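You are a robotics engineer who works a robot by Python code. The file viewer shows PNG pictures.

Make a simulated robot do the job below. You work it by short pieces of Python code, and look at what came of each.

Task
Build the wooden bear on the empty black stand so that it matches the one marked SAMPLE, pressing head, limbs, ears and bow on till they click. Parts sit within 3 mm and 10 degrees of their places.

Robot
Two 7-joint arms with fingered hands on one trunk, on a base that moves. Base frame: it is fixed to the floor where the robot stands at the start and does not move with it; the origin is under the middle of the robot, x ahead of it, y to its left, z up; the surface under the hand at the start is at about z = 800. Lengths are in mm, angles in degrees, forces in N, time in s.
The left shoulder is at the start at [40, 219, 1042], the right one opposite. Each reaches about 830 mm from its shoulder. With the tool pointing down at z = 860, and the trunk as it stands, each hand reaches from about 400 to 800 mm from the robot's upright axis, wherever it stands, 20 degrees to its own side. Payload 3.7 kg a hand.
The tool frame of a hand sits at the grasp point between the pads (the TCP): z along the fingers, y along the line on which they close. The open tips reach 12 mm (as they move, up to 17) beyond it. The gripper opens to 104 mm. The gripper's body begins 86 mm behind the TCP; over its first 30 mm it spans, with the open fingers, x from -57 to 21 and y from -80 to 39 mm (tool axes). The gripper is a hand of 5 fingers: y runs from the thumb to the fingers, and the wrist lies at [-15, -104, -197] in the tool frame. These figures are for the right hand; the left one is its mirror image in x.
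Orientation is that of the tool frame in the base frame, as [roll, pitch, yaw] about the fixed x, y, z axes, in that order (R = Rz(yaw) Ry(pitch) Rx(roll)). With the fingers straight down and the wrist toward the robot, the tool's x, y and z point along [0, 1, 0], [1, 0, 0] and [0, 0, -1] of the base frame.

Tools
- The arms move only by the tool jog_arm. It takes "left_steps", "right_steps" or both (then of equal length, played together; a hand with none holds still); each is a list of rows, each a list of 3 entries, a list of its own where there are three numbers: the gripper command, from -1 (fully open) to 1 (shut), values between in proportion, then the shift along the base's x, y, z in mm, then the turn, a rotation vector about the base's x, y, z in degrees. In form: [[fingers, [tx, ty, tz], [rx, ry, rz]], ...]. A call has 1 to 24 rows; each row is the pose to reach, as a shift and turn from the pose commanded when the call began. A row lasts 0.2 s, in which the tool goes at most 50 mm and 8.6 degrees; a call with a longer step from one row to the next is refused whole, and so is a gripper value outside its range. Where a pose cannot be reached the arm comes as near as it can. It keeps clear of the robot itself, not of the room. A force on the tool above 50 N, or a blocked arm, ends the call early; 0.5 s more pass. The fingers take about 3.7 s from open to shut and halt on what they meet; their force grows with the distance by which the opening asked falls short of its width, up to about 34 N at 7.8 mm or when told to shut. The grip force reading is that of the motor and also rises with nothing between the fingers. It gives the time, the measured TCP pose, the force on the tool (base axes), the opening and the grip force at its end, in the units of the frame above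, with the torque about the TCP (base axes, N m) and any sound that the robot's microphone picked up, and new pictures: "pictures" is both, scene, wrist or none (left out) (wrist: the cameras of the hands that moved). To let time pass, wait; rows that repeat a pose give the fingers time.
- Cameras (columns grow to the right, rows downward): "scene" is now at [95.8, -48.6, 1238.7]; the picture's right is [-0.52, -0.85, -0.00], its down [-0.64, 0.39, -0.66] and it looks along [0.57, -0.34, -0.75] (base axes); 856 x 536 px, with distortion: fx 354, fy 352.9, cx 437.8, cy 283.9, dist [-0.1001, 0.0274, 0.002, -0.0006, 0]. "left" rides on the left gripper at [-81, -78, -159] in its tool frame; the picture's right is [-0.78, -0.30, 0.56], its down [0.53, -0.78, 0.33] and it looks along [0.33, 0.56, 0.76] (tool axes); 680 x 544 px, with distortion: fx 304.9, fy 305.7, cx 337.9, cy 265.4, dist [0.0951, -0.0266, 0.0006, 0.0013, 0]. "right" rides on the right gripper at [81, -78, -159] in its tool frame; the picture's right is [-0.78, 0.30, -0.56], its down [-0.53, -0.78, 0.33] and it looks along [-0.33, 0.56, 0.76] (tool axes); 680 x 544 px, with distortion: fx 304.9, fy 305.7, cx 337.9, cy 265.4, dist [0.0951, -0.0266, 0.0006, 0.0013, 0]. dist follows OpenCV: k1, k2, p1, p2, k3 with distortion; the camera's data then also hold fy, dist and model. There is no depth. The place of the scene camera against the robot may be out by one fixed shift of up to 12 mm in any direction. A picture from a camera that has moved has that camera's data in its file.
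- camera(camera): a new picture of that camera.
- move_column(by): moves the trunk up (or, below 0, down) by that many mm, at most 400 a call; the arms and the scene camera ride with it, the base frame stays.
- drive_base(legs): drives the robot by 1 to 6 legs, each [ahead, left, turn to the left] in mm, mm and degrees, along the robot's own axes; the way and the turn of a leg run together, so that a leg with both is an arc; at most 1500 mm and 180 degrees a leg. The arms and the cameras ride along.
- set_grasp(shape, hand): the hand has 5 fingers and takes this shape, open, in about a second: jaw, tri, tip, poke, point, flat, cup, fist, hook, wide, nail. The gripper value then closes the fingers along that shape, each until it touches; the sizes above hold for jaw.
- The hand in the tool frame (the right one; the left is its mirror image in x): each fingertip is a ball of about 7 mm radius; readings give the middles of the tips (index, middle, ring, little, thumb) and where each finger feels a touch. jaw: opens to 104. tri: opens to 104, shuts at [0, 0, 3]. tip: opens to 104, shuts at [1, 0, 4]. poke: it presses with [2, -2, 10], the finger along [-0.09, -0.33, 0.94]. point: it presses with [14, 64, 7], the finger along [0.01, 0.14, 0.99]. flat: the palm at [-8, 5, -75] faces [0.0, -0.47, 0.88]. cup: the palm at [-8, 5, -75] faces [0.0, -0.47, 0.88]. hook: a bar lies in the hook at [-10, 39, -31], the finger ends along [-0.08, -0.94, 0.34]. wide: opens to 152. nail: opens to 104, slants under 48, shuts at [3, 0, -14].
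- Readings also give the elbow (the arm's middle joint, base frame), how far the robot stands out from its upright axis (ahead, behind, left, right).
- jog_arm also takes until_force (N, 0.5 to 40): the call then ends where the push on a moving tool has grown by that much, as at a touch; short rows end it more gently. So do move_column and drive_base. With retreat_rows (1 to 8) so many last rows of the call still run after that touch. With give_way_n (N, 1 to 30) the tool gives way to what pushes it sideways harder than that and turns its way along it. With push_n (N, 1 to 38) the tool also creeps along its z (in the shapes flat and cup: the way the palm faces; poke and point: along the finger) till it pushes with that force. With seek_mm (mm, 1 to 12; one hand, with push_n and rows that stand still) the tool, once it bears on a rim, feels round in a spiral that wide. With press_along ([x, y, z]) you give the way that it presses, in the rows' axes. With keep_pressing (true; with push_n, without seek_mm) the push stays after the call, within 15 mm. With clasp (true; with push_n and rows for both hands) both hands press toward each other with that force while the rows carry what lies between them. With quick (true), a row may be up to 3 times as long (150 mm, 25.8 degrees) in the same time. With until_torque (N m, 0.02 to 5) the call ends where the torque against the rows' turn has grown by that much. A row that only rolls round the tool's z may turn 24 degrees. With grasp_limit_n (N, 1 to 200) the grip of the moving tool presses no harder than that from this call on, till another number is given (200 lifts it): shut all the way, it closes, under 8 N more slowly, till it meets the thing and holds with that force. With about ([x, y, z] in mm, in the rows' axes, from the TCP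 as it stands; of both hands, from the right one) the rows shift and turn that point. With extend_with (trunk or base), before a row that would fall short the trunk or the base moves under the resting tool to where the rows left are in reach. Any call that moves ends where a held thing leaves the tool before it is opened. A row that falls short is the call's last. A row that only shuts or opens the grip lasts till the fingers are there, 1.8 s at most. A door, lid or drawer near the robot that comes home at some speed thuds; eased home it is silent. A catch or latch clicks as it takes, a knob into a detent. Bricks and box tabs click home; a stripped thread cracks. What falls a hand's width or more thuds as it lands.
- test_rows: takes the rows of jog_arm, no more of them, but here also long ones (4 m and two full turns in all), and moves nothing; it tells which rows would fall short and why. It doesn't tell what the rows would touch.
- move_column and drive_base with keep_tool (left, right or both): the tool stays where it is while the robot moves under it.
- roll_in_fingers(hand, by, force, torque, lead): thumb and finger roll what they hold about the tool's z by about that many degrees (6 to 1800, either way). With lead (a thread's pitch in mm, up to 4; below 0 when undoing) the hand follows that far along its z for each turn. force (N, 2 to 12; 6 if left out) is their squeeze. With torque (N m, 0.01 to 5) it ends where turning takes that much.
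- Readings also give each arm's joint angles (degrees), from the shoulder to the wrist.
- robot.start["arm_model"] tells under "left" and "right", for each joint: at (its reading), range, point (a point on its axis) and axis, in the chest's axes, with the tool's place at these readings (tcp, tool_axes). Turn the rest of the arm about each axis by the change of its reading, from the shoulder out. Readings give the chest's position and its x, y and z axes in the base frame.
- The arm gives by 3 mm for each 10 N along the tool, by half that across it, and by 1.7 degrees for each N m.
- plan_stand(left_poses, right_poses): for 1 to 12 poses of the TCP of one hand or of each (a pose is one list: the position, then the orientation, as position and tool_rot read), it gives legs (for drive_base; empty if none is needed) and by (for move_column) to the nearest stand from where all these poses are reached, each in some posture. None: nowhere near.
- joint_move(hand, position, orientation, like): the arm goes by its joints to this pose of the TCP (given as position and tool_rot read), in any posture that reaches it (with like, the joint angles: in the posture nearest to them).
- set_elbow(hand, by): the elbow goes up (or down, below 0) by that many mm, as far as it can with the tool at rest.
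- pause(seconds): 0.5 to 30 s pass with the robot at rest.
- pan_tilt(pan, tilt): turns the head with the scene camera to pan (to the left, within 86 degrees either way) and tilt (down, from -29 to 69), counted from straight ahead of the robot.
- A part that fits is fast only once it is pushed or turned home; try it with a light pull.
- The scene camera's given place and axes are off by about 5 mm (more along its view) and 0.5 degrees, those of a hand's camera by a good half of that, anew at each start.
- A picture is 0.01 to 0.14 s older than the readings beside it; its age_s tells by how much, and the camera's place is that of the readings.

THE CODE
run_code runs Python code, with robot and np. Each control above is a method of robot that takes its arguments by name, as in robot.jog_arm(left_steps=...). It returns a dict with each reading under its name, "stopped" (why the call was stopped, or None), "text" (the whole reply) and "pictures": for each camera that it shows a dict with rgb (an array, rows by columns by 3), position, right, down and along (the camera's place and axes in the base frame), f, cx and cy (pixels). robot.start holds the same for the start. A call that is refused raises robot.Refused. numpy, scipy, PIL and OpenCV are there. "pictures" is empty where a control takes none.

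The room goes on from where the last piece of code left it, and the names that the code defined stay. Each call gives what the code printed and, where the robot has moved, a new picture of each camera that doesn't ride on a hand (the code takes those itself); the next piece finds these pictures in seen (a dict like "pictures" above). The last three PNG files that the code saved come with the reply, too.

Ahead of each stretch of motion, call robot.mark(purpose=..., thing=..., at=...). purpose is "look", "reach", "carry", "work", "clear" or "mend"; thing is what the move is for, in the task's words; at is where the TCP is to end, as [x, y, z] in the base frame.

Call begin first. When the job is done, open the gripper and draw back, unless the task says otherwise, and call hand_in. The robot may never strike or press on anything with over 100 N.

Request:
begin()

```text
The code runs in /workdir/runs/start0.
t: 0.0
left_position: [355.0, -63.2, 1157.5]
left_tool_rot: [-180.0, -0.1, 90.0]
left_wrist_force: [-0.8, -0.5, -0.9]
left_wrist_torque: [-0.02, -0.03, 0.01]
left_finger_gap: 103.8
left_gripper_force: 0.1
left_shape: jaw
left_fingertips: [[-5.8, 58.4, 3.3], [11.2, 58.7, 4.1], [27.8, 60.6, 0.0], [42.3, 57.2, -19.0], [0.0, -58.4, 1.8]]
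left_joint angles: [136.5, 6.6, -78.1, 89.4, 99.6, -102.8, 84.9]
left_elbow: [256.0, 237.6, 1276.0]
right_position: [313.1, -379.7, 1134.8]
right_tool_rot: [-180.0, 0.0, 90.1]
right_wrist_force: [0.6, 0.5, 0.1]
right_wrist_torque: [-0.02, 0.01, 0.02]
right_finger_gap: 103.5
right_gripper_force: 0.1
right_shape: jaw
right_fingertips: [[5.9, 57.2, 2.9], [-10.6, 58.5, 4.2], [-27.8, 59.3, -0.2], [-43.0, 57.1, -19.2], [-0.5, -59.1, 2.1]]
right_joint angles: [27.5, 113.5, 18.8, 111.0, 114.5, -89.2, 26.6]
right_elbow: [-6.2, -506.5, 1167.5]
trunk travel left (down, up): [-279.0, 192.0]
robot x, y, heading: [1.2, 3.5, -0.3]
stands out: [431.0, 408.0, 294.0, 586.0]
chest position: [-0.2, -1.0, 1041.4]
chest axes: [[1.0, 0.0, 0.0], [0.0, 1.0, 0.0021], [0.0, -0.0021, 1.0]]
head pan, tilt: [-31.3, 48.5]
at 0 s; pictures: scene
```

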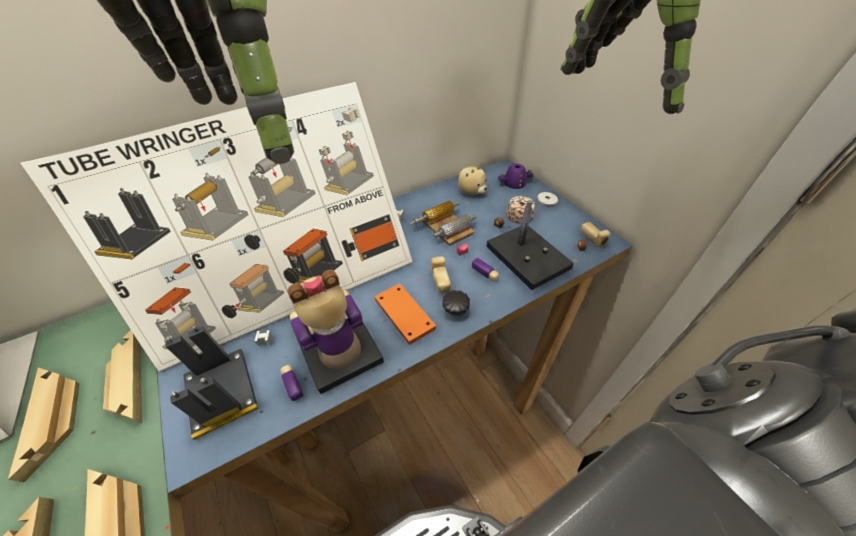

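```python
import numpy as np, cv2
from PIL import Image
print(robot.start.keys())
for k,v in robot.start.items():
    if k not in('pictures','text'): print(k, v)
p=robot.start['pictures']['scene']
print({k:v for k,v in p.items() if k!='rgb'})
def save(p,name,box=None,s=1):
    im=Image.fromarray(p['rgb'] if isinstance(p,dict) else p)
    if box: im=im.crop(box)
    if s!=1: im=im.resize((int(im.width*s),int(im.height*s)),Image.LANCZOS)
    im.save(name)
save(p,'a.png',(400,140,650,330),5)
L=robot.camera(camera='left');R=robot.camera(camera='right')
print(L.keys())
save(L['pictures']['left'],'l.png',s=2);save(R['pictures']['right'],'r.png',s=2)
```

```text
dict_keys(['stopped', 'text', 't', 'left_position', 'left_tool_rot', 'left_wrist_force', 'left_wrist_torque', 'left_finger_gap', 'left_gripper_force', 'left_shape', 'left_fingertips', 'left_joint angles', 'left_elbow', 'right_position', 'right_tool_rot', 'right_wrist_force', 'right_wrist_torque', 'right_finger_gap', 'right_gripper_force', 'right_shape', 'right_fingertips', 'right_joint angles', 'right_elbow', 'trunk travel left (down, up)', 'robot x, y, heading', 'stands out', 'chest position', 'chest axes', 'head pan, tilt', 'pictures', 'arm_model'])
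stopped None
t 0.0
left_position [355.0, -63.2, 1157.5]
left_tool_rot [-180.0, -0.1, 90.0]
left_wrist_force [-0.8, -0.5, -0.9]
left_wrist_torque [-0.02, -0.03, 0.01]
left_finger_gap 103.8
left_gripper_force 0.1
left_shape jaw
left_fingertips [[-5.8, 58.4, 3.3], [11.2, 58.7, 4.1], [27.8, 60.6, 0.0], [42.3, 57.2, -19.0], [0.0, -58.4, 1.8]]
left_joint angles [136.5, 6.6, -78.1, 89.4, 99.6, -102.8, 84.9]
left_elbow [256.0, 237.6, 1276.0]
right_position [313.1, -379.7, 1134.8]
right_tool_rot [-180.0, 0.0, 90.1]
right_wrist_force [0.6, 0.5, 0.1]
right_wrist_torque [-0.02, 0.01, 0.02]
right_finger_gap 103.5
right_gripper_force 0.1
right_shape jaw
right_fingertips [[5.9, 57.2, 2.9], [-10.6, 58.5, 4.2], [-27.8, 59.3, -0.2], [-43.0, 57.1, -19.2], [-0.5, -59.1, 2.1]]
right_joint angles [27.5, 113.5, 18.8, 111.0, 114.5, -89.2, 26.6]
right_elbow [-6.2, -506.5, 1167.5]
trunk travel left (down, up) [-279.0, 192.0]
robot x, y, heading [1.2, 3.5, -0.3]
stands out [431.0, 408.0, 294.0, 586.0]
chest position [-0.2, -1.0, 1041.4]
chest axes [[1.0, 0.0, 0.0], [0.0, 1.0, 0.0021], [0.0, -0.0021, 1.0]]
head pan, tilt [-31.3, 48.5]
arm_model {'left': {'at': [136.52, 6.58, -78.13, 89.4, 99.57, -102.85, 84.92], 'range': [[-66.0, 170.0], [-23.0, 147.0], [-147.0, 147.0], [2.0, 144.0], [-164.0, 164.0], [-115.0, 115.0], [-172.0, 172.0]], 'point': [[40.0, 152.8, 0.3], [40.0, 221.3, 0.1], [105.1, 232.3, 68.7], [255.4, 238.7, 233.2], [263.0, 150.3, 269.3], [250.1, -42.9, 315.6], [283.2, -43.1, 271.7]], 'axis': [[0.0, -1.0, 0.0021], [-0.7256, 0.0014, 0.6881], [-0.6836, -0.1161, -0.7206], [0.7263, -0.2057, -0.6559], [0.0648, 0.9704, -0.2325], [-0.7955, -0.0904, -0.5992], [-0.6018, 0.0024, 0.7986]], 'slides': [False, False, False, False, False, False, False], 'tcp': [354.6, -58.5, 118.4], 'tool_axes': [[-0.0001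, 1.0, -0.0031], [1.0, 0.0001, 0.0], [0.0, -0.0031, -1.0]]}, 'right': {'at': [27.51, 113.45, 18.76, 111.01, 114.46, -89.16, 26.62], 'range': [[-66.0, 170.0], [-23.0, 147.0], [-147.0, 147.0], [2.0, 144.0], [-164.0, 164.0], [-115.0, 115.0], [-172.0, 172.0]], 'point': [[40.0, -148.5, 0.9], [40.0, -217.0, 1.0], [22.5, -304.2, 34.8], [-4.2, -505.2, 127.6], [65.1, -479.2, 188.4], [209.0, -389.7, 292.9], [242.1, -389.9, 249.0]], 'axis': [[0.0, -1.0, 0.0021], [-0.887, -0.0009, -0.4619], [-0.1838, -0.9167, 0.3549], [-0.6864, 0.3781, 0.6212], [0.7227, 0.4495, 0.525], [0.3577, -0.8932, 0.2724], [0.6019, -0.0025, -0.7986]], 'slides': [False, False, False, False, False, False, False], 'tcp': [313.5, -375.4, 95.6], 'tool_axes': [[0.0002, 1.0, -0.003], [1.0, -0.0002, 0.0001], [0.0001, -0.003, -1.0]]}}
{'position': array([  95.8,  -48.6, 1238.7]), 'right': array([-0.5197, -0.8544, -0.0017]), 'down': array([-0.6396,  0.3904, -0.6622]), 'along': array([ 0.5664, -0.343 , -0.7493]), 'f': 354.0, 'cx': 437.8, 'cy': 283.9, 'fy': 352.9, 'dist': array([-0.1001,  0.0274,  0.002 , -0.0006,  0.    ]), 'model': 'radial', 'age_s': 0.019}
dict_keys(['stopped', 'text', 'taken', 'pictures'])
at 0 s; pictures: a.png, l.png, r.png
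```

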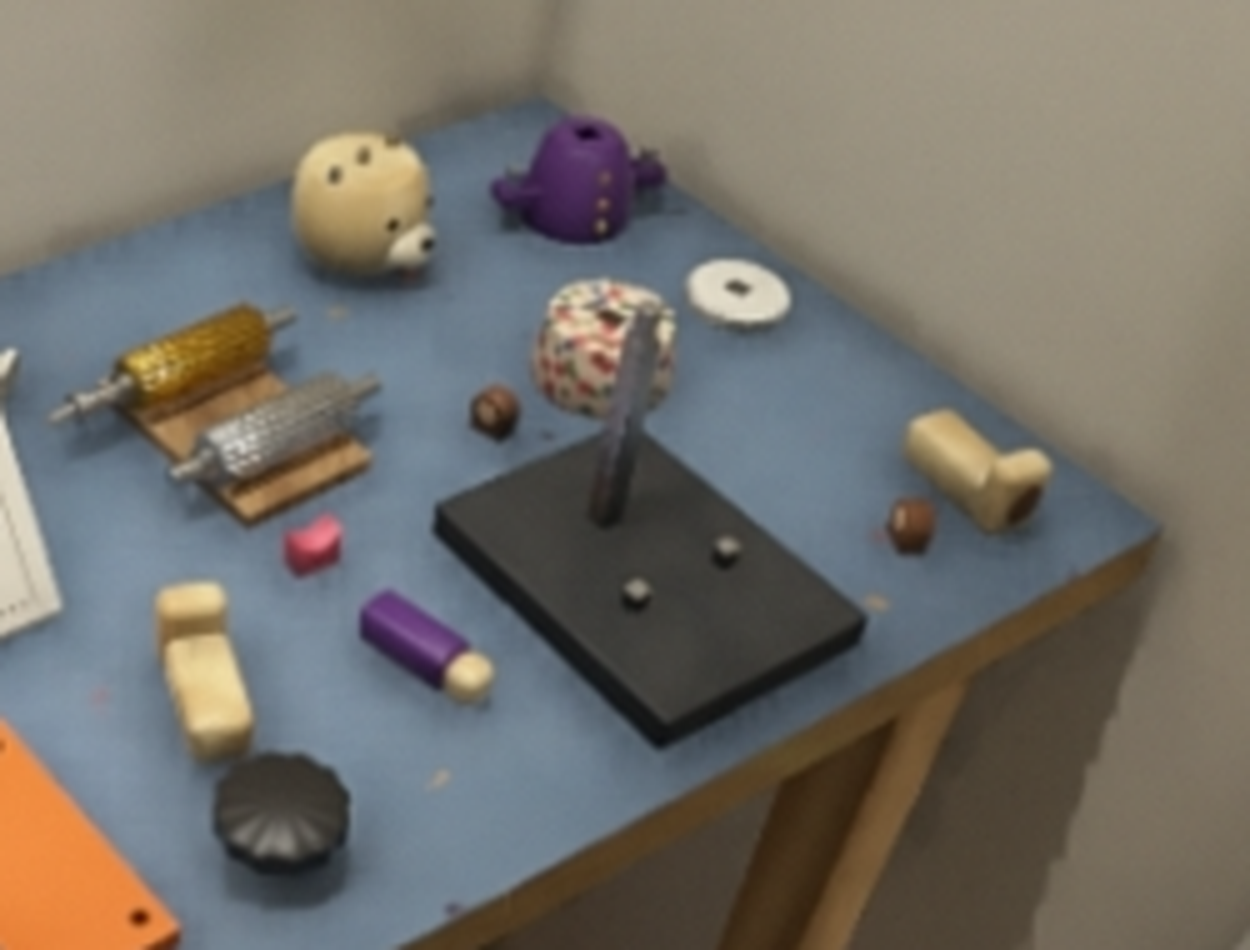

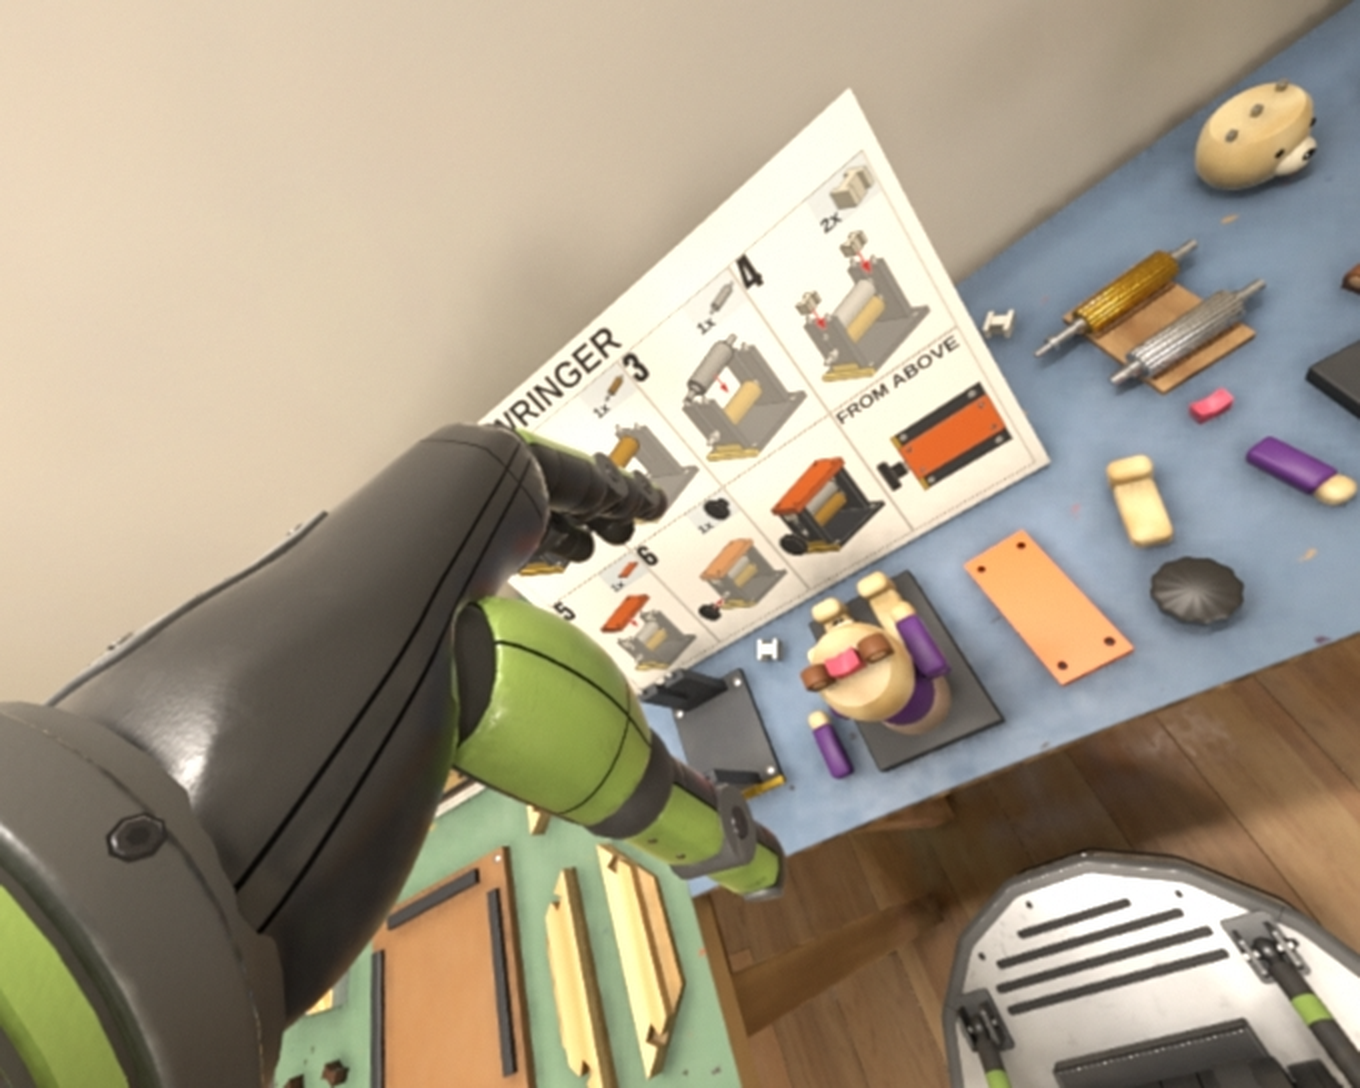

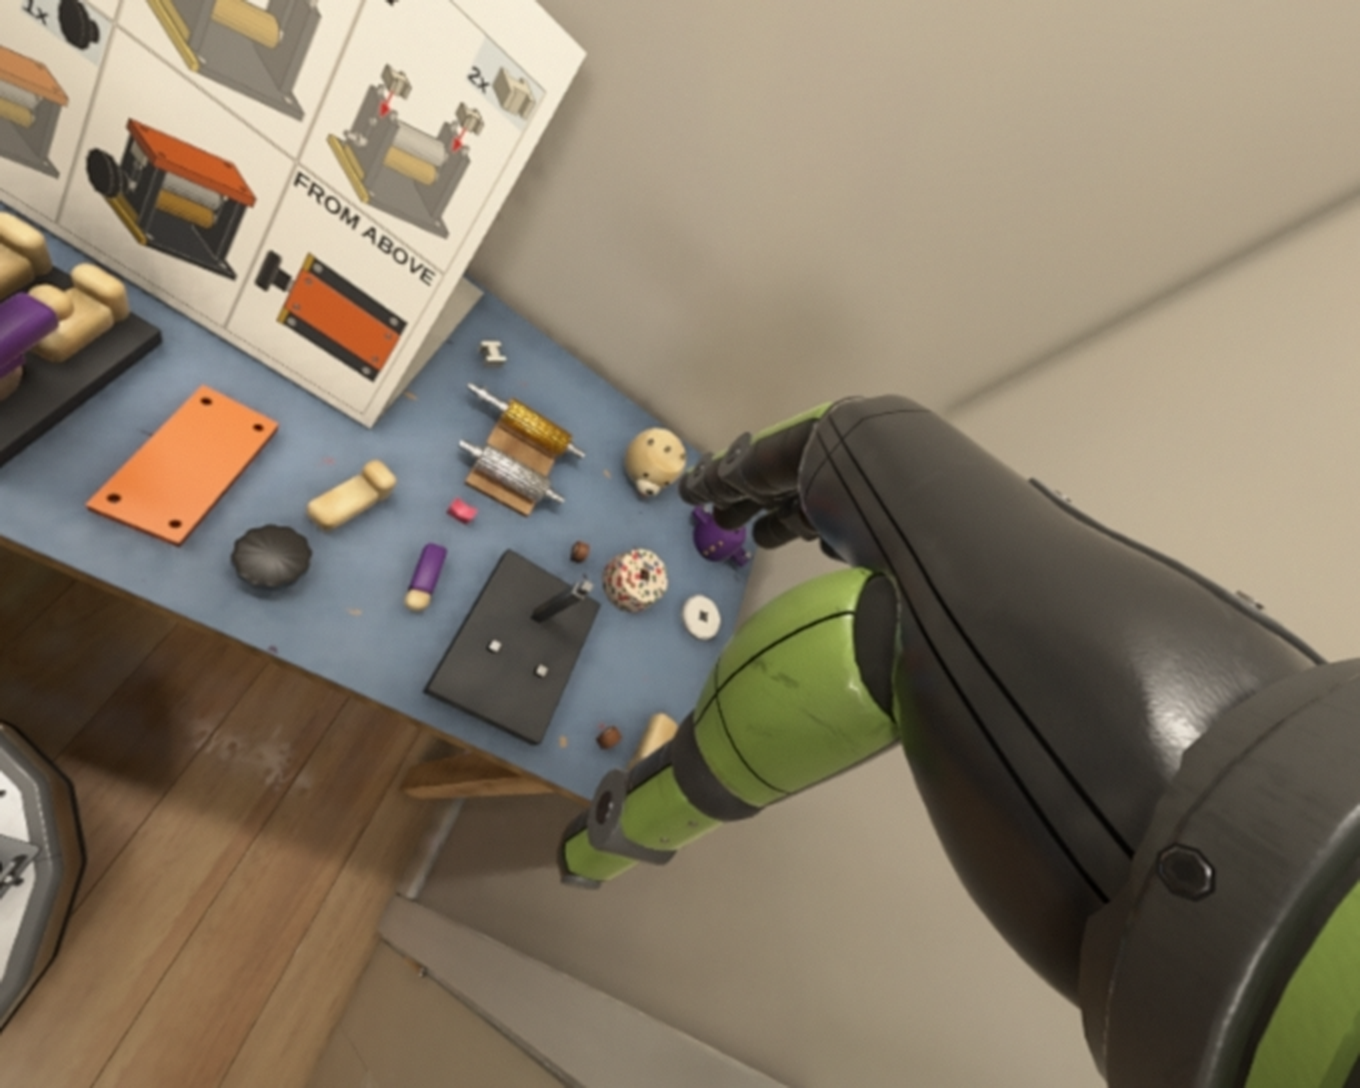

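```python
S0=p;L0=L['pictures']['left'];R0=R['pictures']['right']
save(S0,'a.png',(265,255,405,415),7)
save(L0,'l.png',(380,270,520,400),8)
save(R0,'r.png',(0,90,110,240),7)
for q in (L0,R0): print({k:v for k,v in q.items() if k!='rgb'})
```

```text
{'position': array([ 276.2, -144.2, 1317.7]), 'right': array([-0.2956, -0.7766, -0.5565]), 'down': array([-0.7778,  0.5338, -0.3319]), 'along': array([ 0.5547,  0.3347, -0.7617]), 'f': 304.9, 'cx': 337.9, 'cy': 265.4, 'fy': 305.7, 'dist': array([ 0.0951, -0.0266,  0.0006,  0.0013,  0.    ]), 'model': 'radial', 'age_s': 0.034}
{'position': array([ 234.1, -296.7, 1294.2]), 'right': array([ 0.2957, -0.7767,  0.5561]), 'down': array([-0.7774, -0.534 , -0.3324]), 'along': array([ 0.5552, -0.3339, -0.7618]), 'f': 304.9, 'cx': 337.9, 'cy': 265.4, 'fy': 305.7, 'dist': array([ 0.0951, -0.0266,  0.0006,  0.0013,  0.    ]), 'model': 'radial', 'age_s': 0.053}
at 0 s; pictures: a.png, l.png, r.png
```

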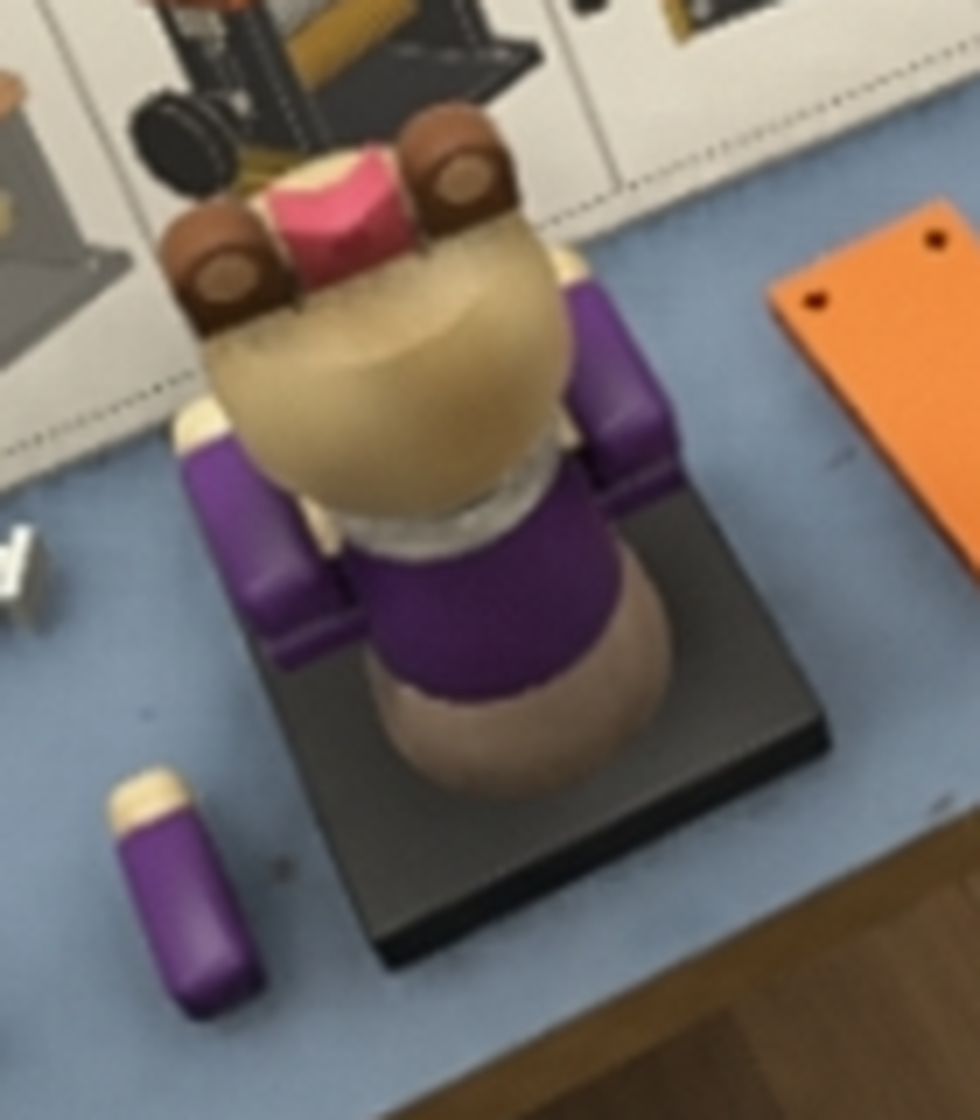

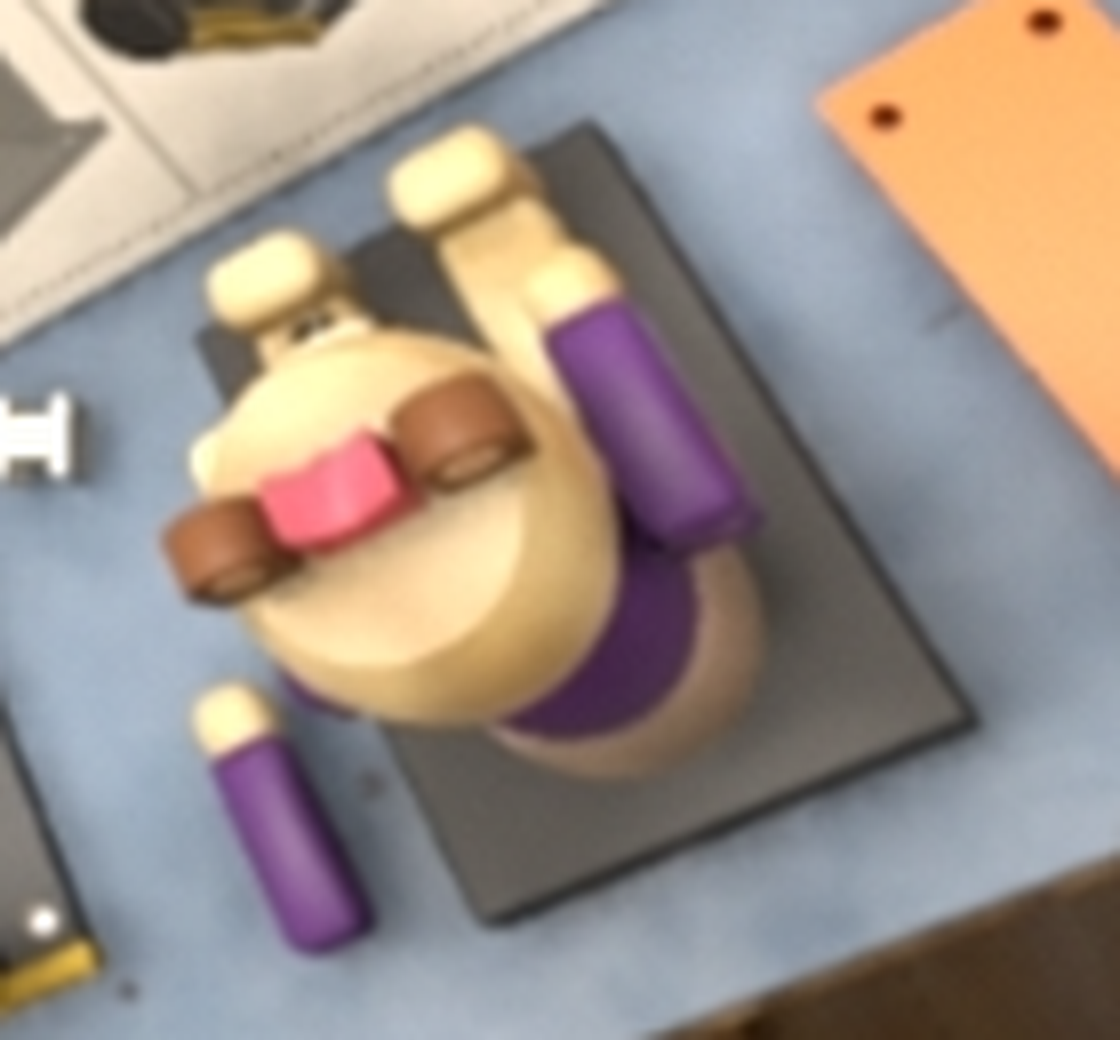

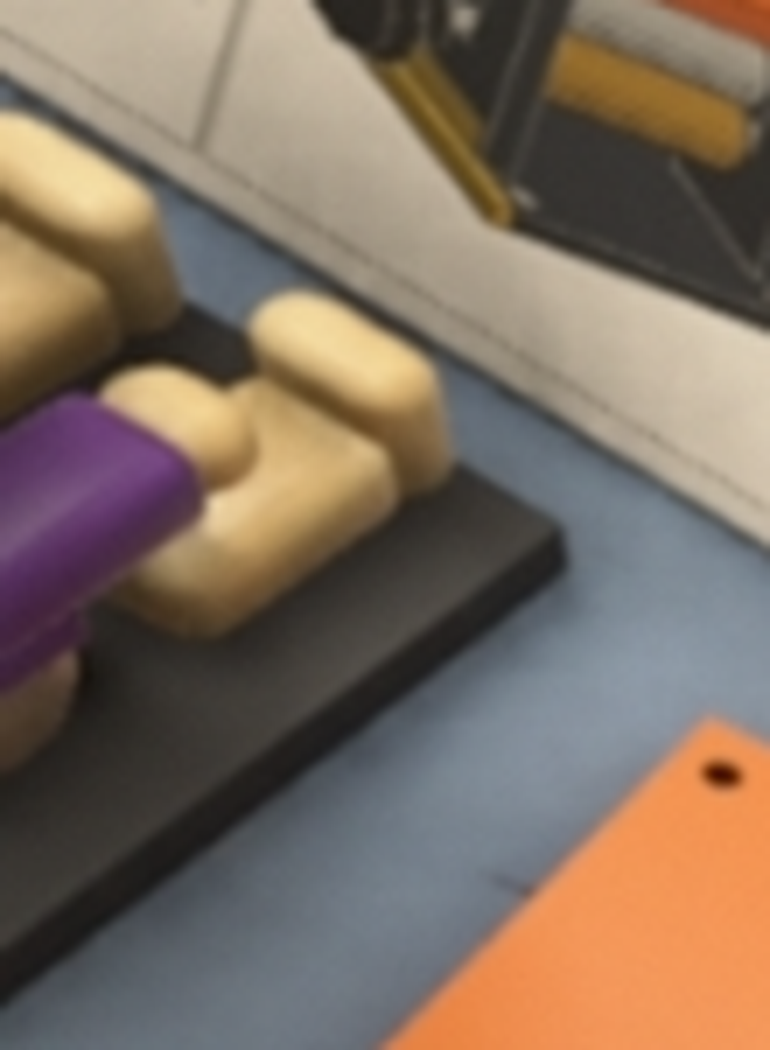

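```python
from scipy.spatial.transform import Rotation as Rot
np.set_printoptions(precision=2,suppress=True,linewidth=150)
def KD(c):
    return np.array([[c['f'],0,c['cx']],[0,c.get('fy',c['f']),c['cy']],[0,0,1.]]), np.array(c['dist'],float)
def Rc(c):
    M=np.array([c['right'],c['down'],c['along']],float)
    u,s,vt=np.linalg.svd(M); return u@vt
def ray(c,uv):
    K,D=KD(c)
    n=cv2.undistortPointsIter(np.array([[uv]],float),K,D,None,None,(3,100,1e-9))[0,0] if hasattr(cv2,'undistortPointsIter') else cv2.undistortPoints(np.array([[uv]],float),K,D)[0,0]
    d=Rc(c).T@np.array([n[0],n[1],1.]); return np.array(c['position'],float),d/np.linalg.norm(d)
def onz(c,uv,z):
    o,d=ray(c,uv); return o+d*(z-o[2])/d[2]
def proj(c,P):
    P=np.asarray(P,float); sh=P.shape
    Q=(P.reshape(-1,3)-c['position'])@Rc(c).T
    x=Q[:,0]/Q[:,2];y=Q[:,1]/Q[:,2];r2=x*x+y*y
    k1,k2,p1,p2,k3=c['dist']
    g=1+k1*r2+k2*r2*r2+k3*r2**3
    xd=x*g+2*p1*x*y+p2*(r2+2*x*x); yd=y*g+p1*(r2+2*y*y)+2*p2*x*y
    out=np.stack([c['f']*xd+c['cx'],c['fy']*yd+c['cy']],1)
    out[(Q[:,2]<=0)|(r2>3.2)]=-1e4
    return out.reshape(sh[:-1]+(2,))
def tri(obs):
    A=np.zeros((3,3));b=np.zeros(3);rs=[]
    for c,uv in obs:
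        o,d=ray(c,uv);M=np.eye(3)-np.outer(d,d);A+=M;b+=M@o;rs.append((o,M))
    P=np.linalg.solve(A,b)
    return P,[round(float(np.linalg.norm(M@(P-o))),2) for o,M in rs]
def ortho(c,z,x0,x1,y0,y1,s=2,grid=50,gain=1.0):
    # up = +x, left = +y
    xs=x1-(np.arange(int((x1-x0)*s))+.5)/s; ys=y1-(np.arange(int((y1-y0)*s))+.5)/s
    X,Y=np.meshgrid(xs,ys,indexing='ij')
    uv=proj(c,np.stack([X,Y,np.full_like(X,z)],-1)).astype(np.float32)
    im=cv2.remap(c['rgb'],uv[...,0],uv[...,1],cv2.INTER_CUBIC)
    if gain!=1: im=np.clip(255*(im/255.)**(1/gain),0,255).astype(np.uint8)
    im=np.ascontiguousarray(im)
    if grid:
        ov=im.copy()
        for x in np.arange(np.ceil(x0/grid)*grid,x1+1e-6,grid):
            r=int((x1-x)*s);cv2.line(ov,(0,r),(im.shape[1],r),(0,255,0),1)
        for y in np.arange(np.ceil(y0/grid)*grid,y1+1e-6,grid):
            q=int((y1-y)*s);cv2.line(ov,(q,0),(q,im.shape[0]),(0,255,0),1)
        im=cv2.addWeighted(ov,.3,im,.7,0)
        for x in np.arange(np.ceil(x0/grid)*grid,x1+1e-6,grid):
            cv2.putText(im,'%g'%x,(2,int((x1-x)*s)-2),0,.4,(255,255,0),1)
        for y in np.arange(np.ceil(y0/grid)*grid,y1+1e-6,grid):
            cv2.putText(im,'%g'%y,(int((y1-y)*s)+2,12),0,.4,(255,255,0),1)
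    return im
# orange plate holes
for a,b,c_ in [((265+816/7-.5,255+300/7-.5),(380+885/8-.5,270+117/8-.5),(722/7-.5,90+774/7-.5)),((265+935/7-.5,255+240/7-.5),(380+1044/8-.5,270+22/8-.5),(258/2-.5,427/2-.5))]:
    print(tri([(S0,a),(L0,b),(R0,c_)]),tri([(L0,b),(R0,c_)]))
# stand pegs
print(tri([(S0,(400+637/5-.5,140+590/5-.5)),(R0,(495/2-.5,646/2-.5))]))
print(tri([(S0,(400+727/5-.5,140+547/5-.5)),(R0,(542/2-.5,670/2-.5))]))
print('post top',tri([(S0,(400+647/5-.5,140+312/5-.5)),(R0,(586/2-.5,586/2-.5))]))
print('collar',tri([(S0,(400+738/5-.5,140+288/5-.5)),(R0,(703/2-.5,616/2-.5))]))
print('belly',tri([(S0,(400+610/5-.5,140+318/5-.5)),(R0,(644/2-.5,575/2-.5))]))
print('head mid peg',tri([(S0,(400+364/5-.5,140+155/5-.5)),(R0,(664/2-.5,452/2-.5)),(L0,(1256/2,110/2))]))
save(ortho(S0,800,200,750,-750,250,s=1.5),'a.png')
save(ortho(R0,800,200,750,-750,250,s=1.5),'r.png')
save(ortho(L0,800,200,750,-750,250,s=1.5),'l.png')
```

```text
(array([ 446.12, -149.87,  815.12]), [7.54, 3.64, 5.1]) (array([ 444.11, -149.56,  828.8 ]), [1.11, 1.11])
(array([ 448.66, -181.14,  814.22]), [7.36, 3.45, 5.19]) (array([ 446.18, -180.28,  828.86]), [0.96, 0.96])
(array([ 384.39, -394.86,  825.95]), [3.82, 3.82])
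(array([ 385.47, -437.28,  824.59]), [3.95, 3.95])
post top (array([ 426.54, -416.56,  905.94]), [4.33, 4.33])
collar (array([ 516.87, -572.27,  806.75]), [4.11, 4.11])
belly (array([ 506.48, -486.65,  828.75]), [4.22, 4.22])
head mid peg (array([ 625.89, -450.19,  852.76]), [4.86, 3.78, 3.68])
at 0 s; pictures: a.png, r.png, l.png
```

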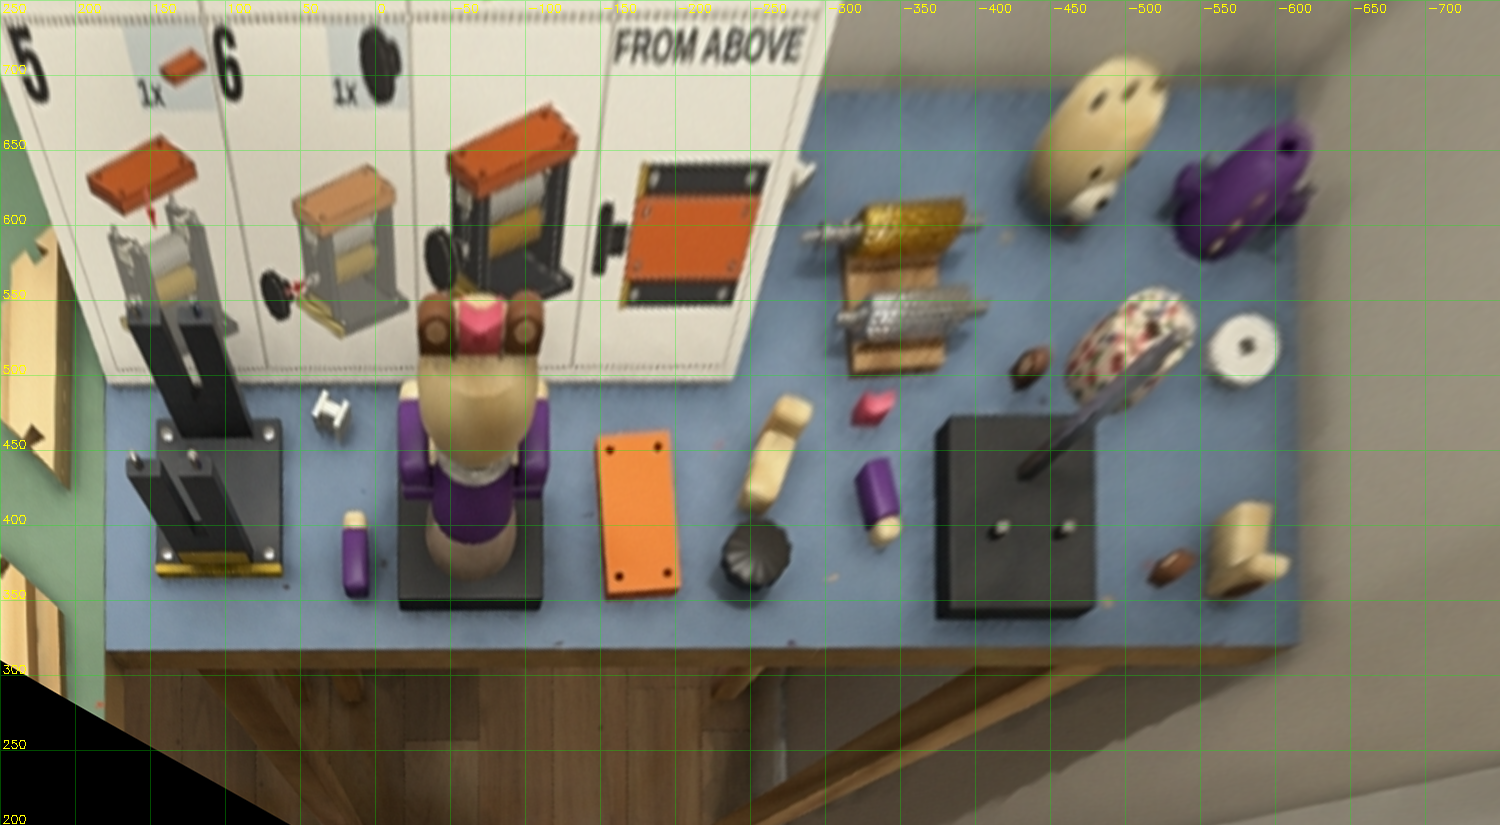

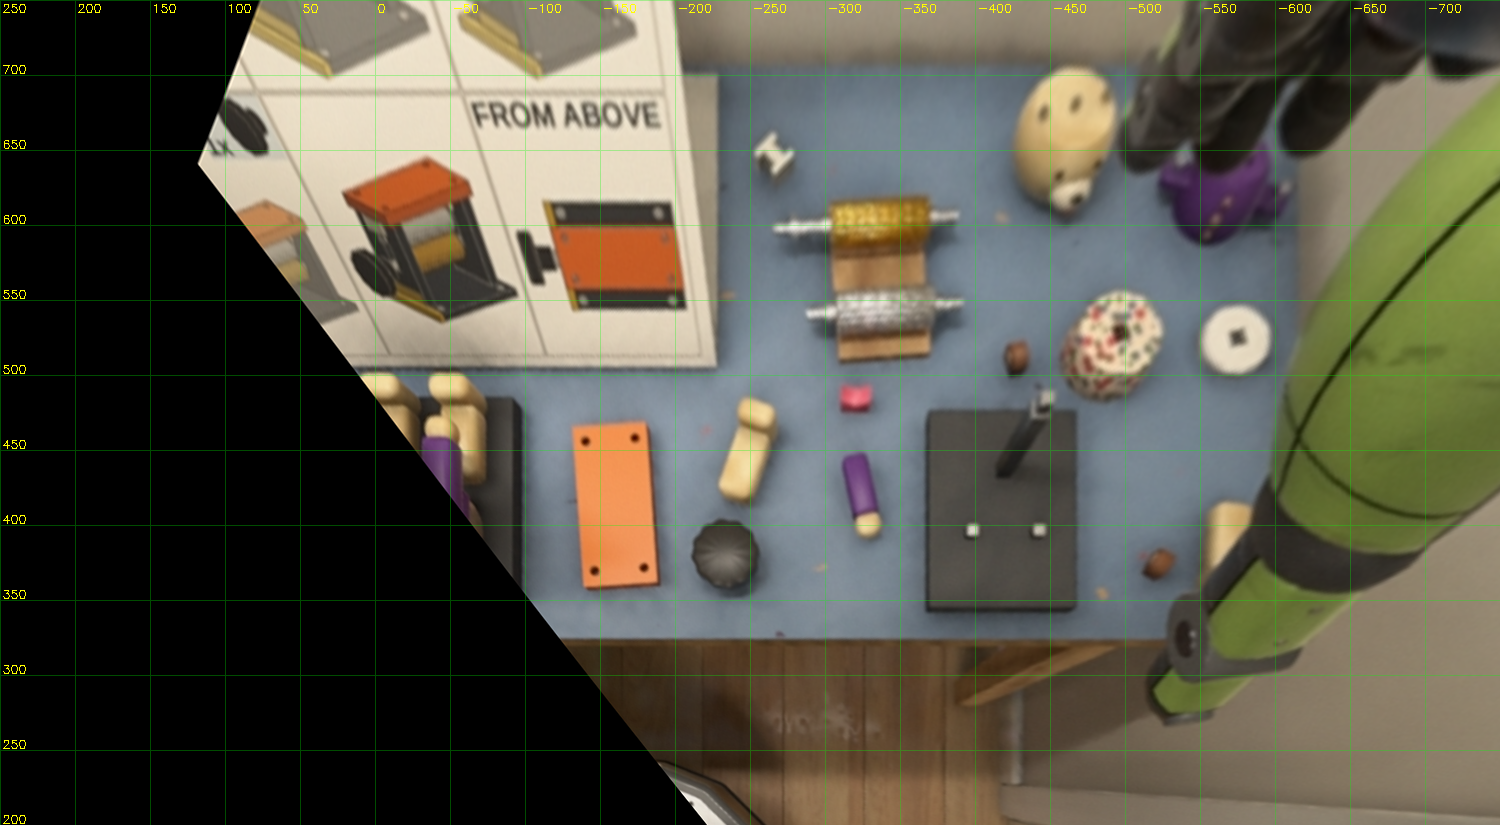

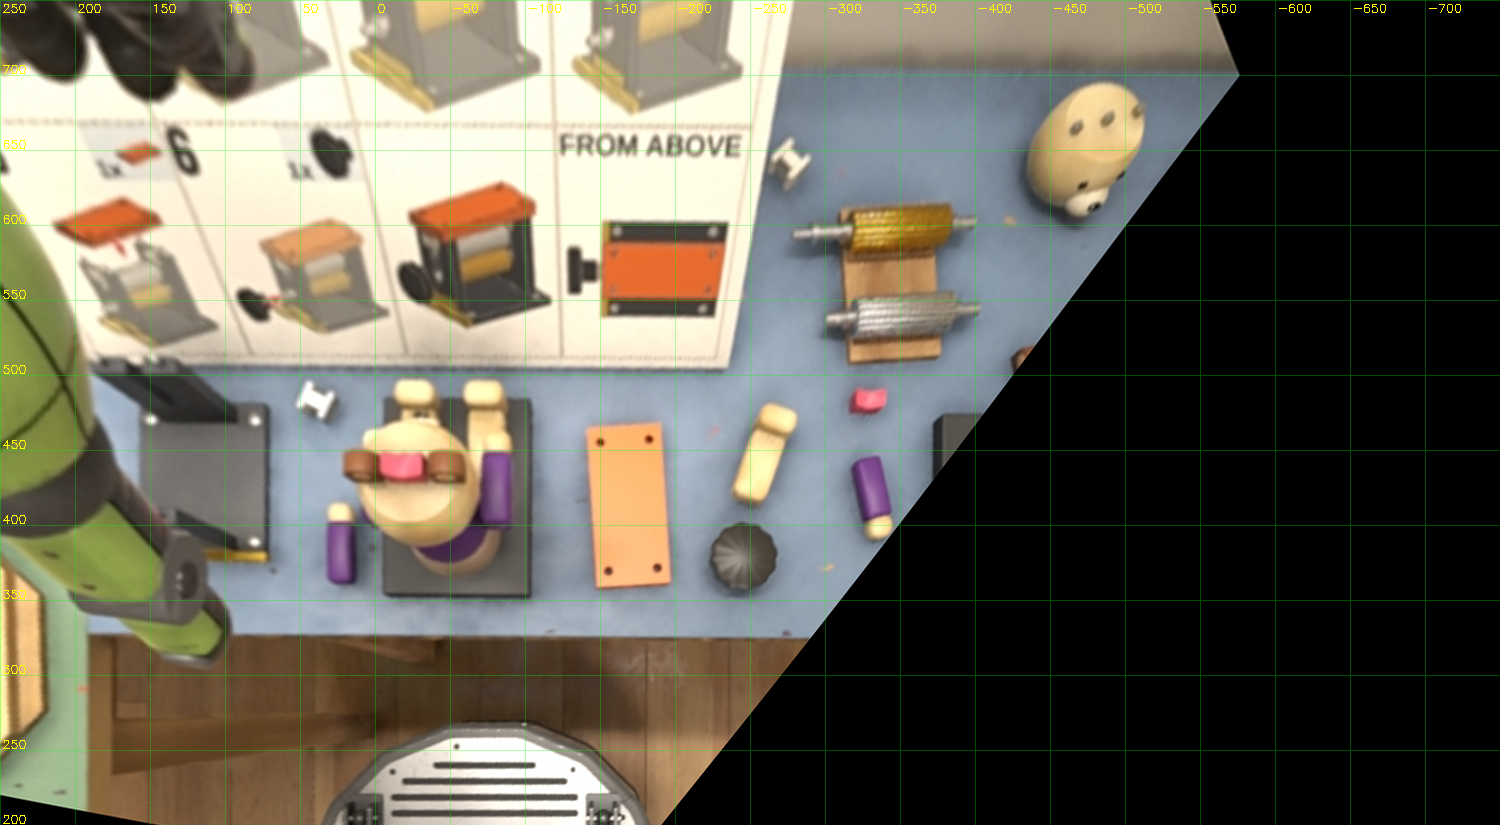

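```python
for uv in [(490,345),(566,433)]: print('floor',onz(S0,uv,0))
for uv in [(400/2,890/2),(447/2,802/2)]: print('floorR',onz(R0,uv,0))
# wall corner: vertical line
def az(c,uv):
    o,d=ray(c,uv);return o[:2],d[:2]/np.linalg.norm(d[:2])
for a,b in [((524,60),(1150/2,300/2)),((512,140),(1000/2,383/2))]:
    o1,d1=az(S0,a);o2,d2=az(R0,b)
    t=np.linalg.solve(np.array([d1,-d2]).T,o2-o1);print(o1+t[0]*d1, 'at x=715', o1+d1*(715-o1[0])/d1[0], o2+d2*(715-o2[0])/d2[0])
r=robot.test_rows(right_steps=[[-1,[190,-105,-200],[0,0,-20]],[-1,[190,-105,-310],[0,0,-20]]])
print(r)
print([m for m in dir(robot) if not m.startswith('_')])
def avg(cam,n=6):
    ps=[robot.camera(camera=cam)['pictures'][cam] for i in range(n)]
    q=dict(ps[-1]);q['rgb']=np.clip(np.mean([x['rgb'].astype(float) for x in ps],0)+.5,0,255).astype(np.uint8);return q
import time;t0=time.time()
S0=avg('scene'); R0=avg('right'); L0=avg('left'); print(time.time()-t0)
save(S0,'a.png',(400,0,856,536),2.5)
save(R0,'r.png',(200,200,390,390),6)
```

```text
floor [ 637.62 -624.13    0.  ]
floor [ 209.02 -636.21    0.  ]
floorR [ 221.02 -619.61    0.  ]
floorR [ 364.27 -624.09    0.  ]
[ 654.09 -582.17] at x=715 [ 715.   -640.38] [ 715.   -623.57]
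[ 662.98 -590.16] at x=715 [ 715.   -639.83] [ 715.   -625.75]
{'stopped': None, 'text': 'every row is in reach\nright fingertips at the last pose, as now bent (base frame): [[560.0, -498.0, 823.0], [555.0, -514.0, 822.0], [549.0, -530.0, 826.0], [542.0, -544.0, 845.0], [448.0, -464.0, 824.0]]', 'every row is in reach': '', 'right fingertips at the last pose, as now bent (base frame)': [[560.0, -498.0, 823.0], [555.0, -514.0, 822.0], [549.0, -530.0, 826.0], [542.0, -544.0, 845.0], [448.0, -464.0, 824.0]], 'pictures': {}}
['Refused', 'start']
10.620444774627686
at 0 s; pictures: scene, a.png, r.png
```

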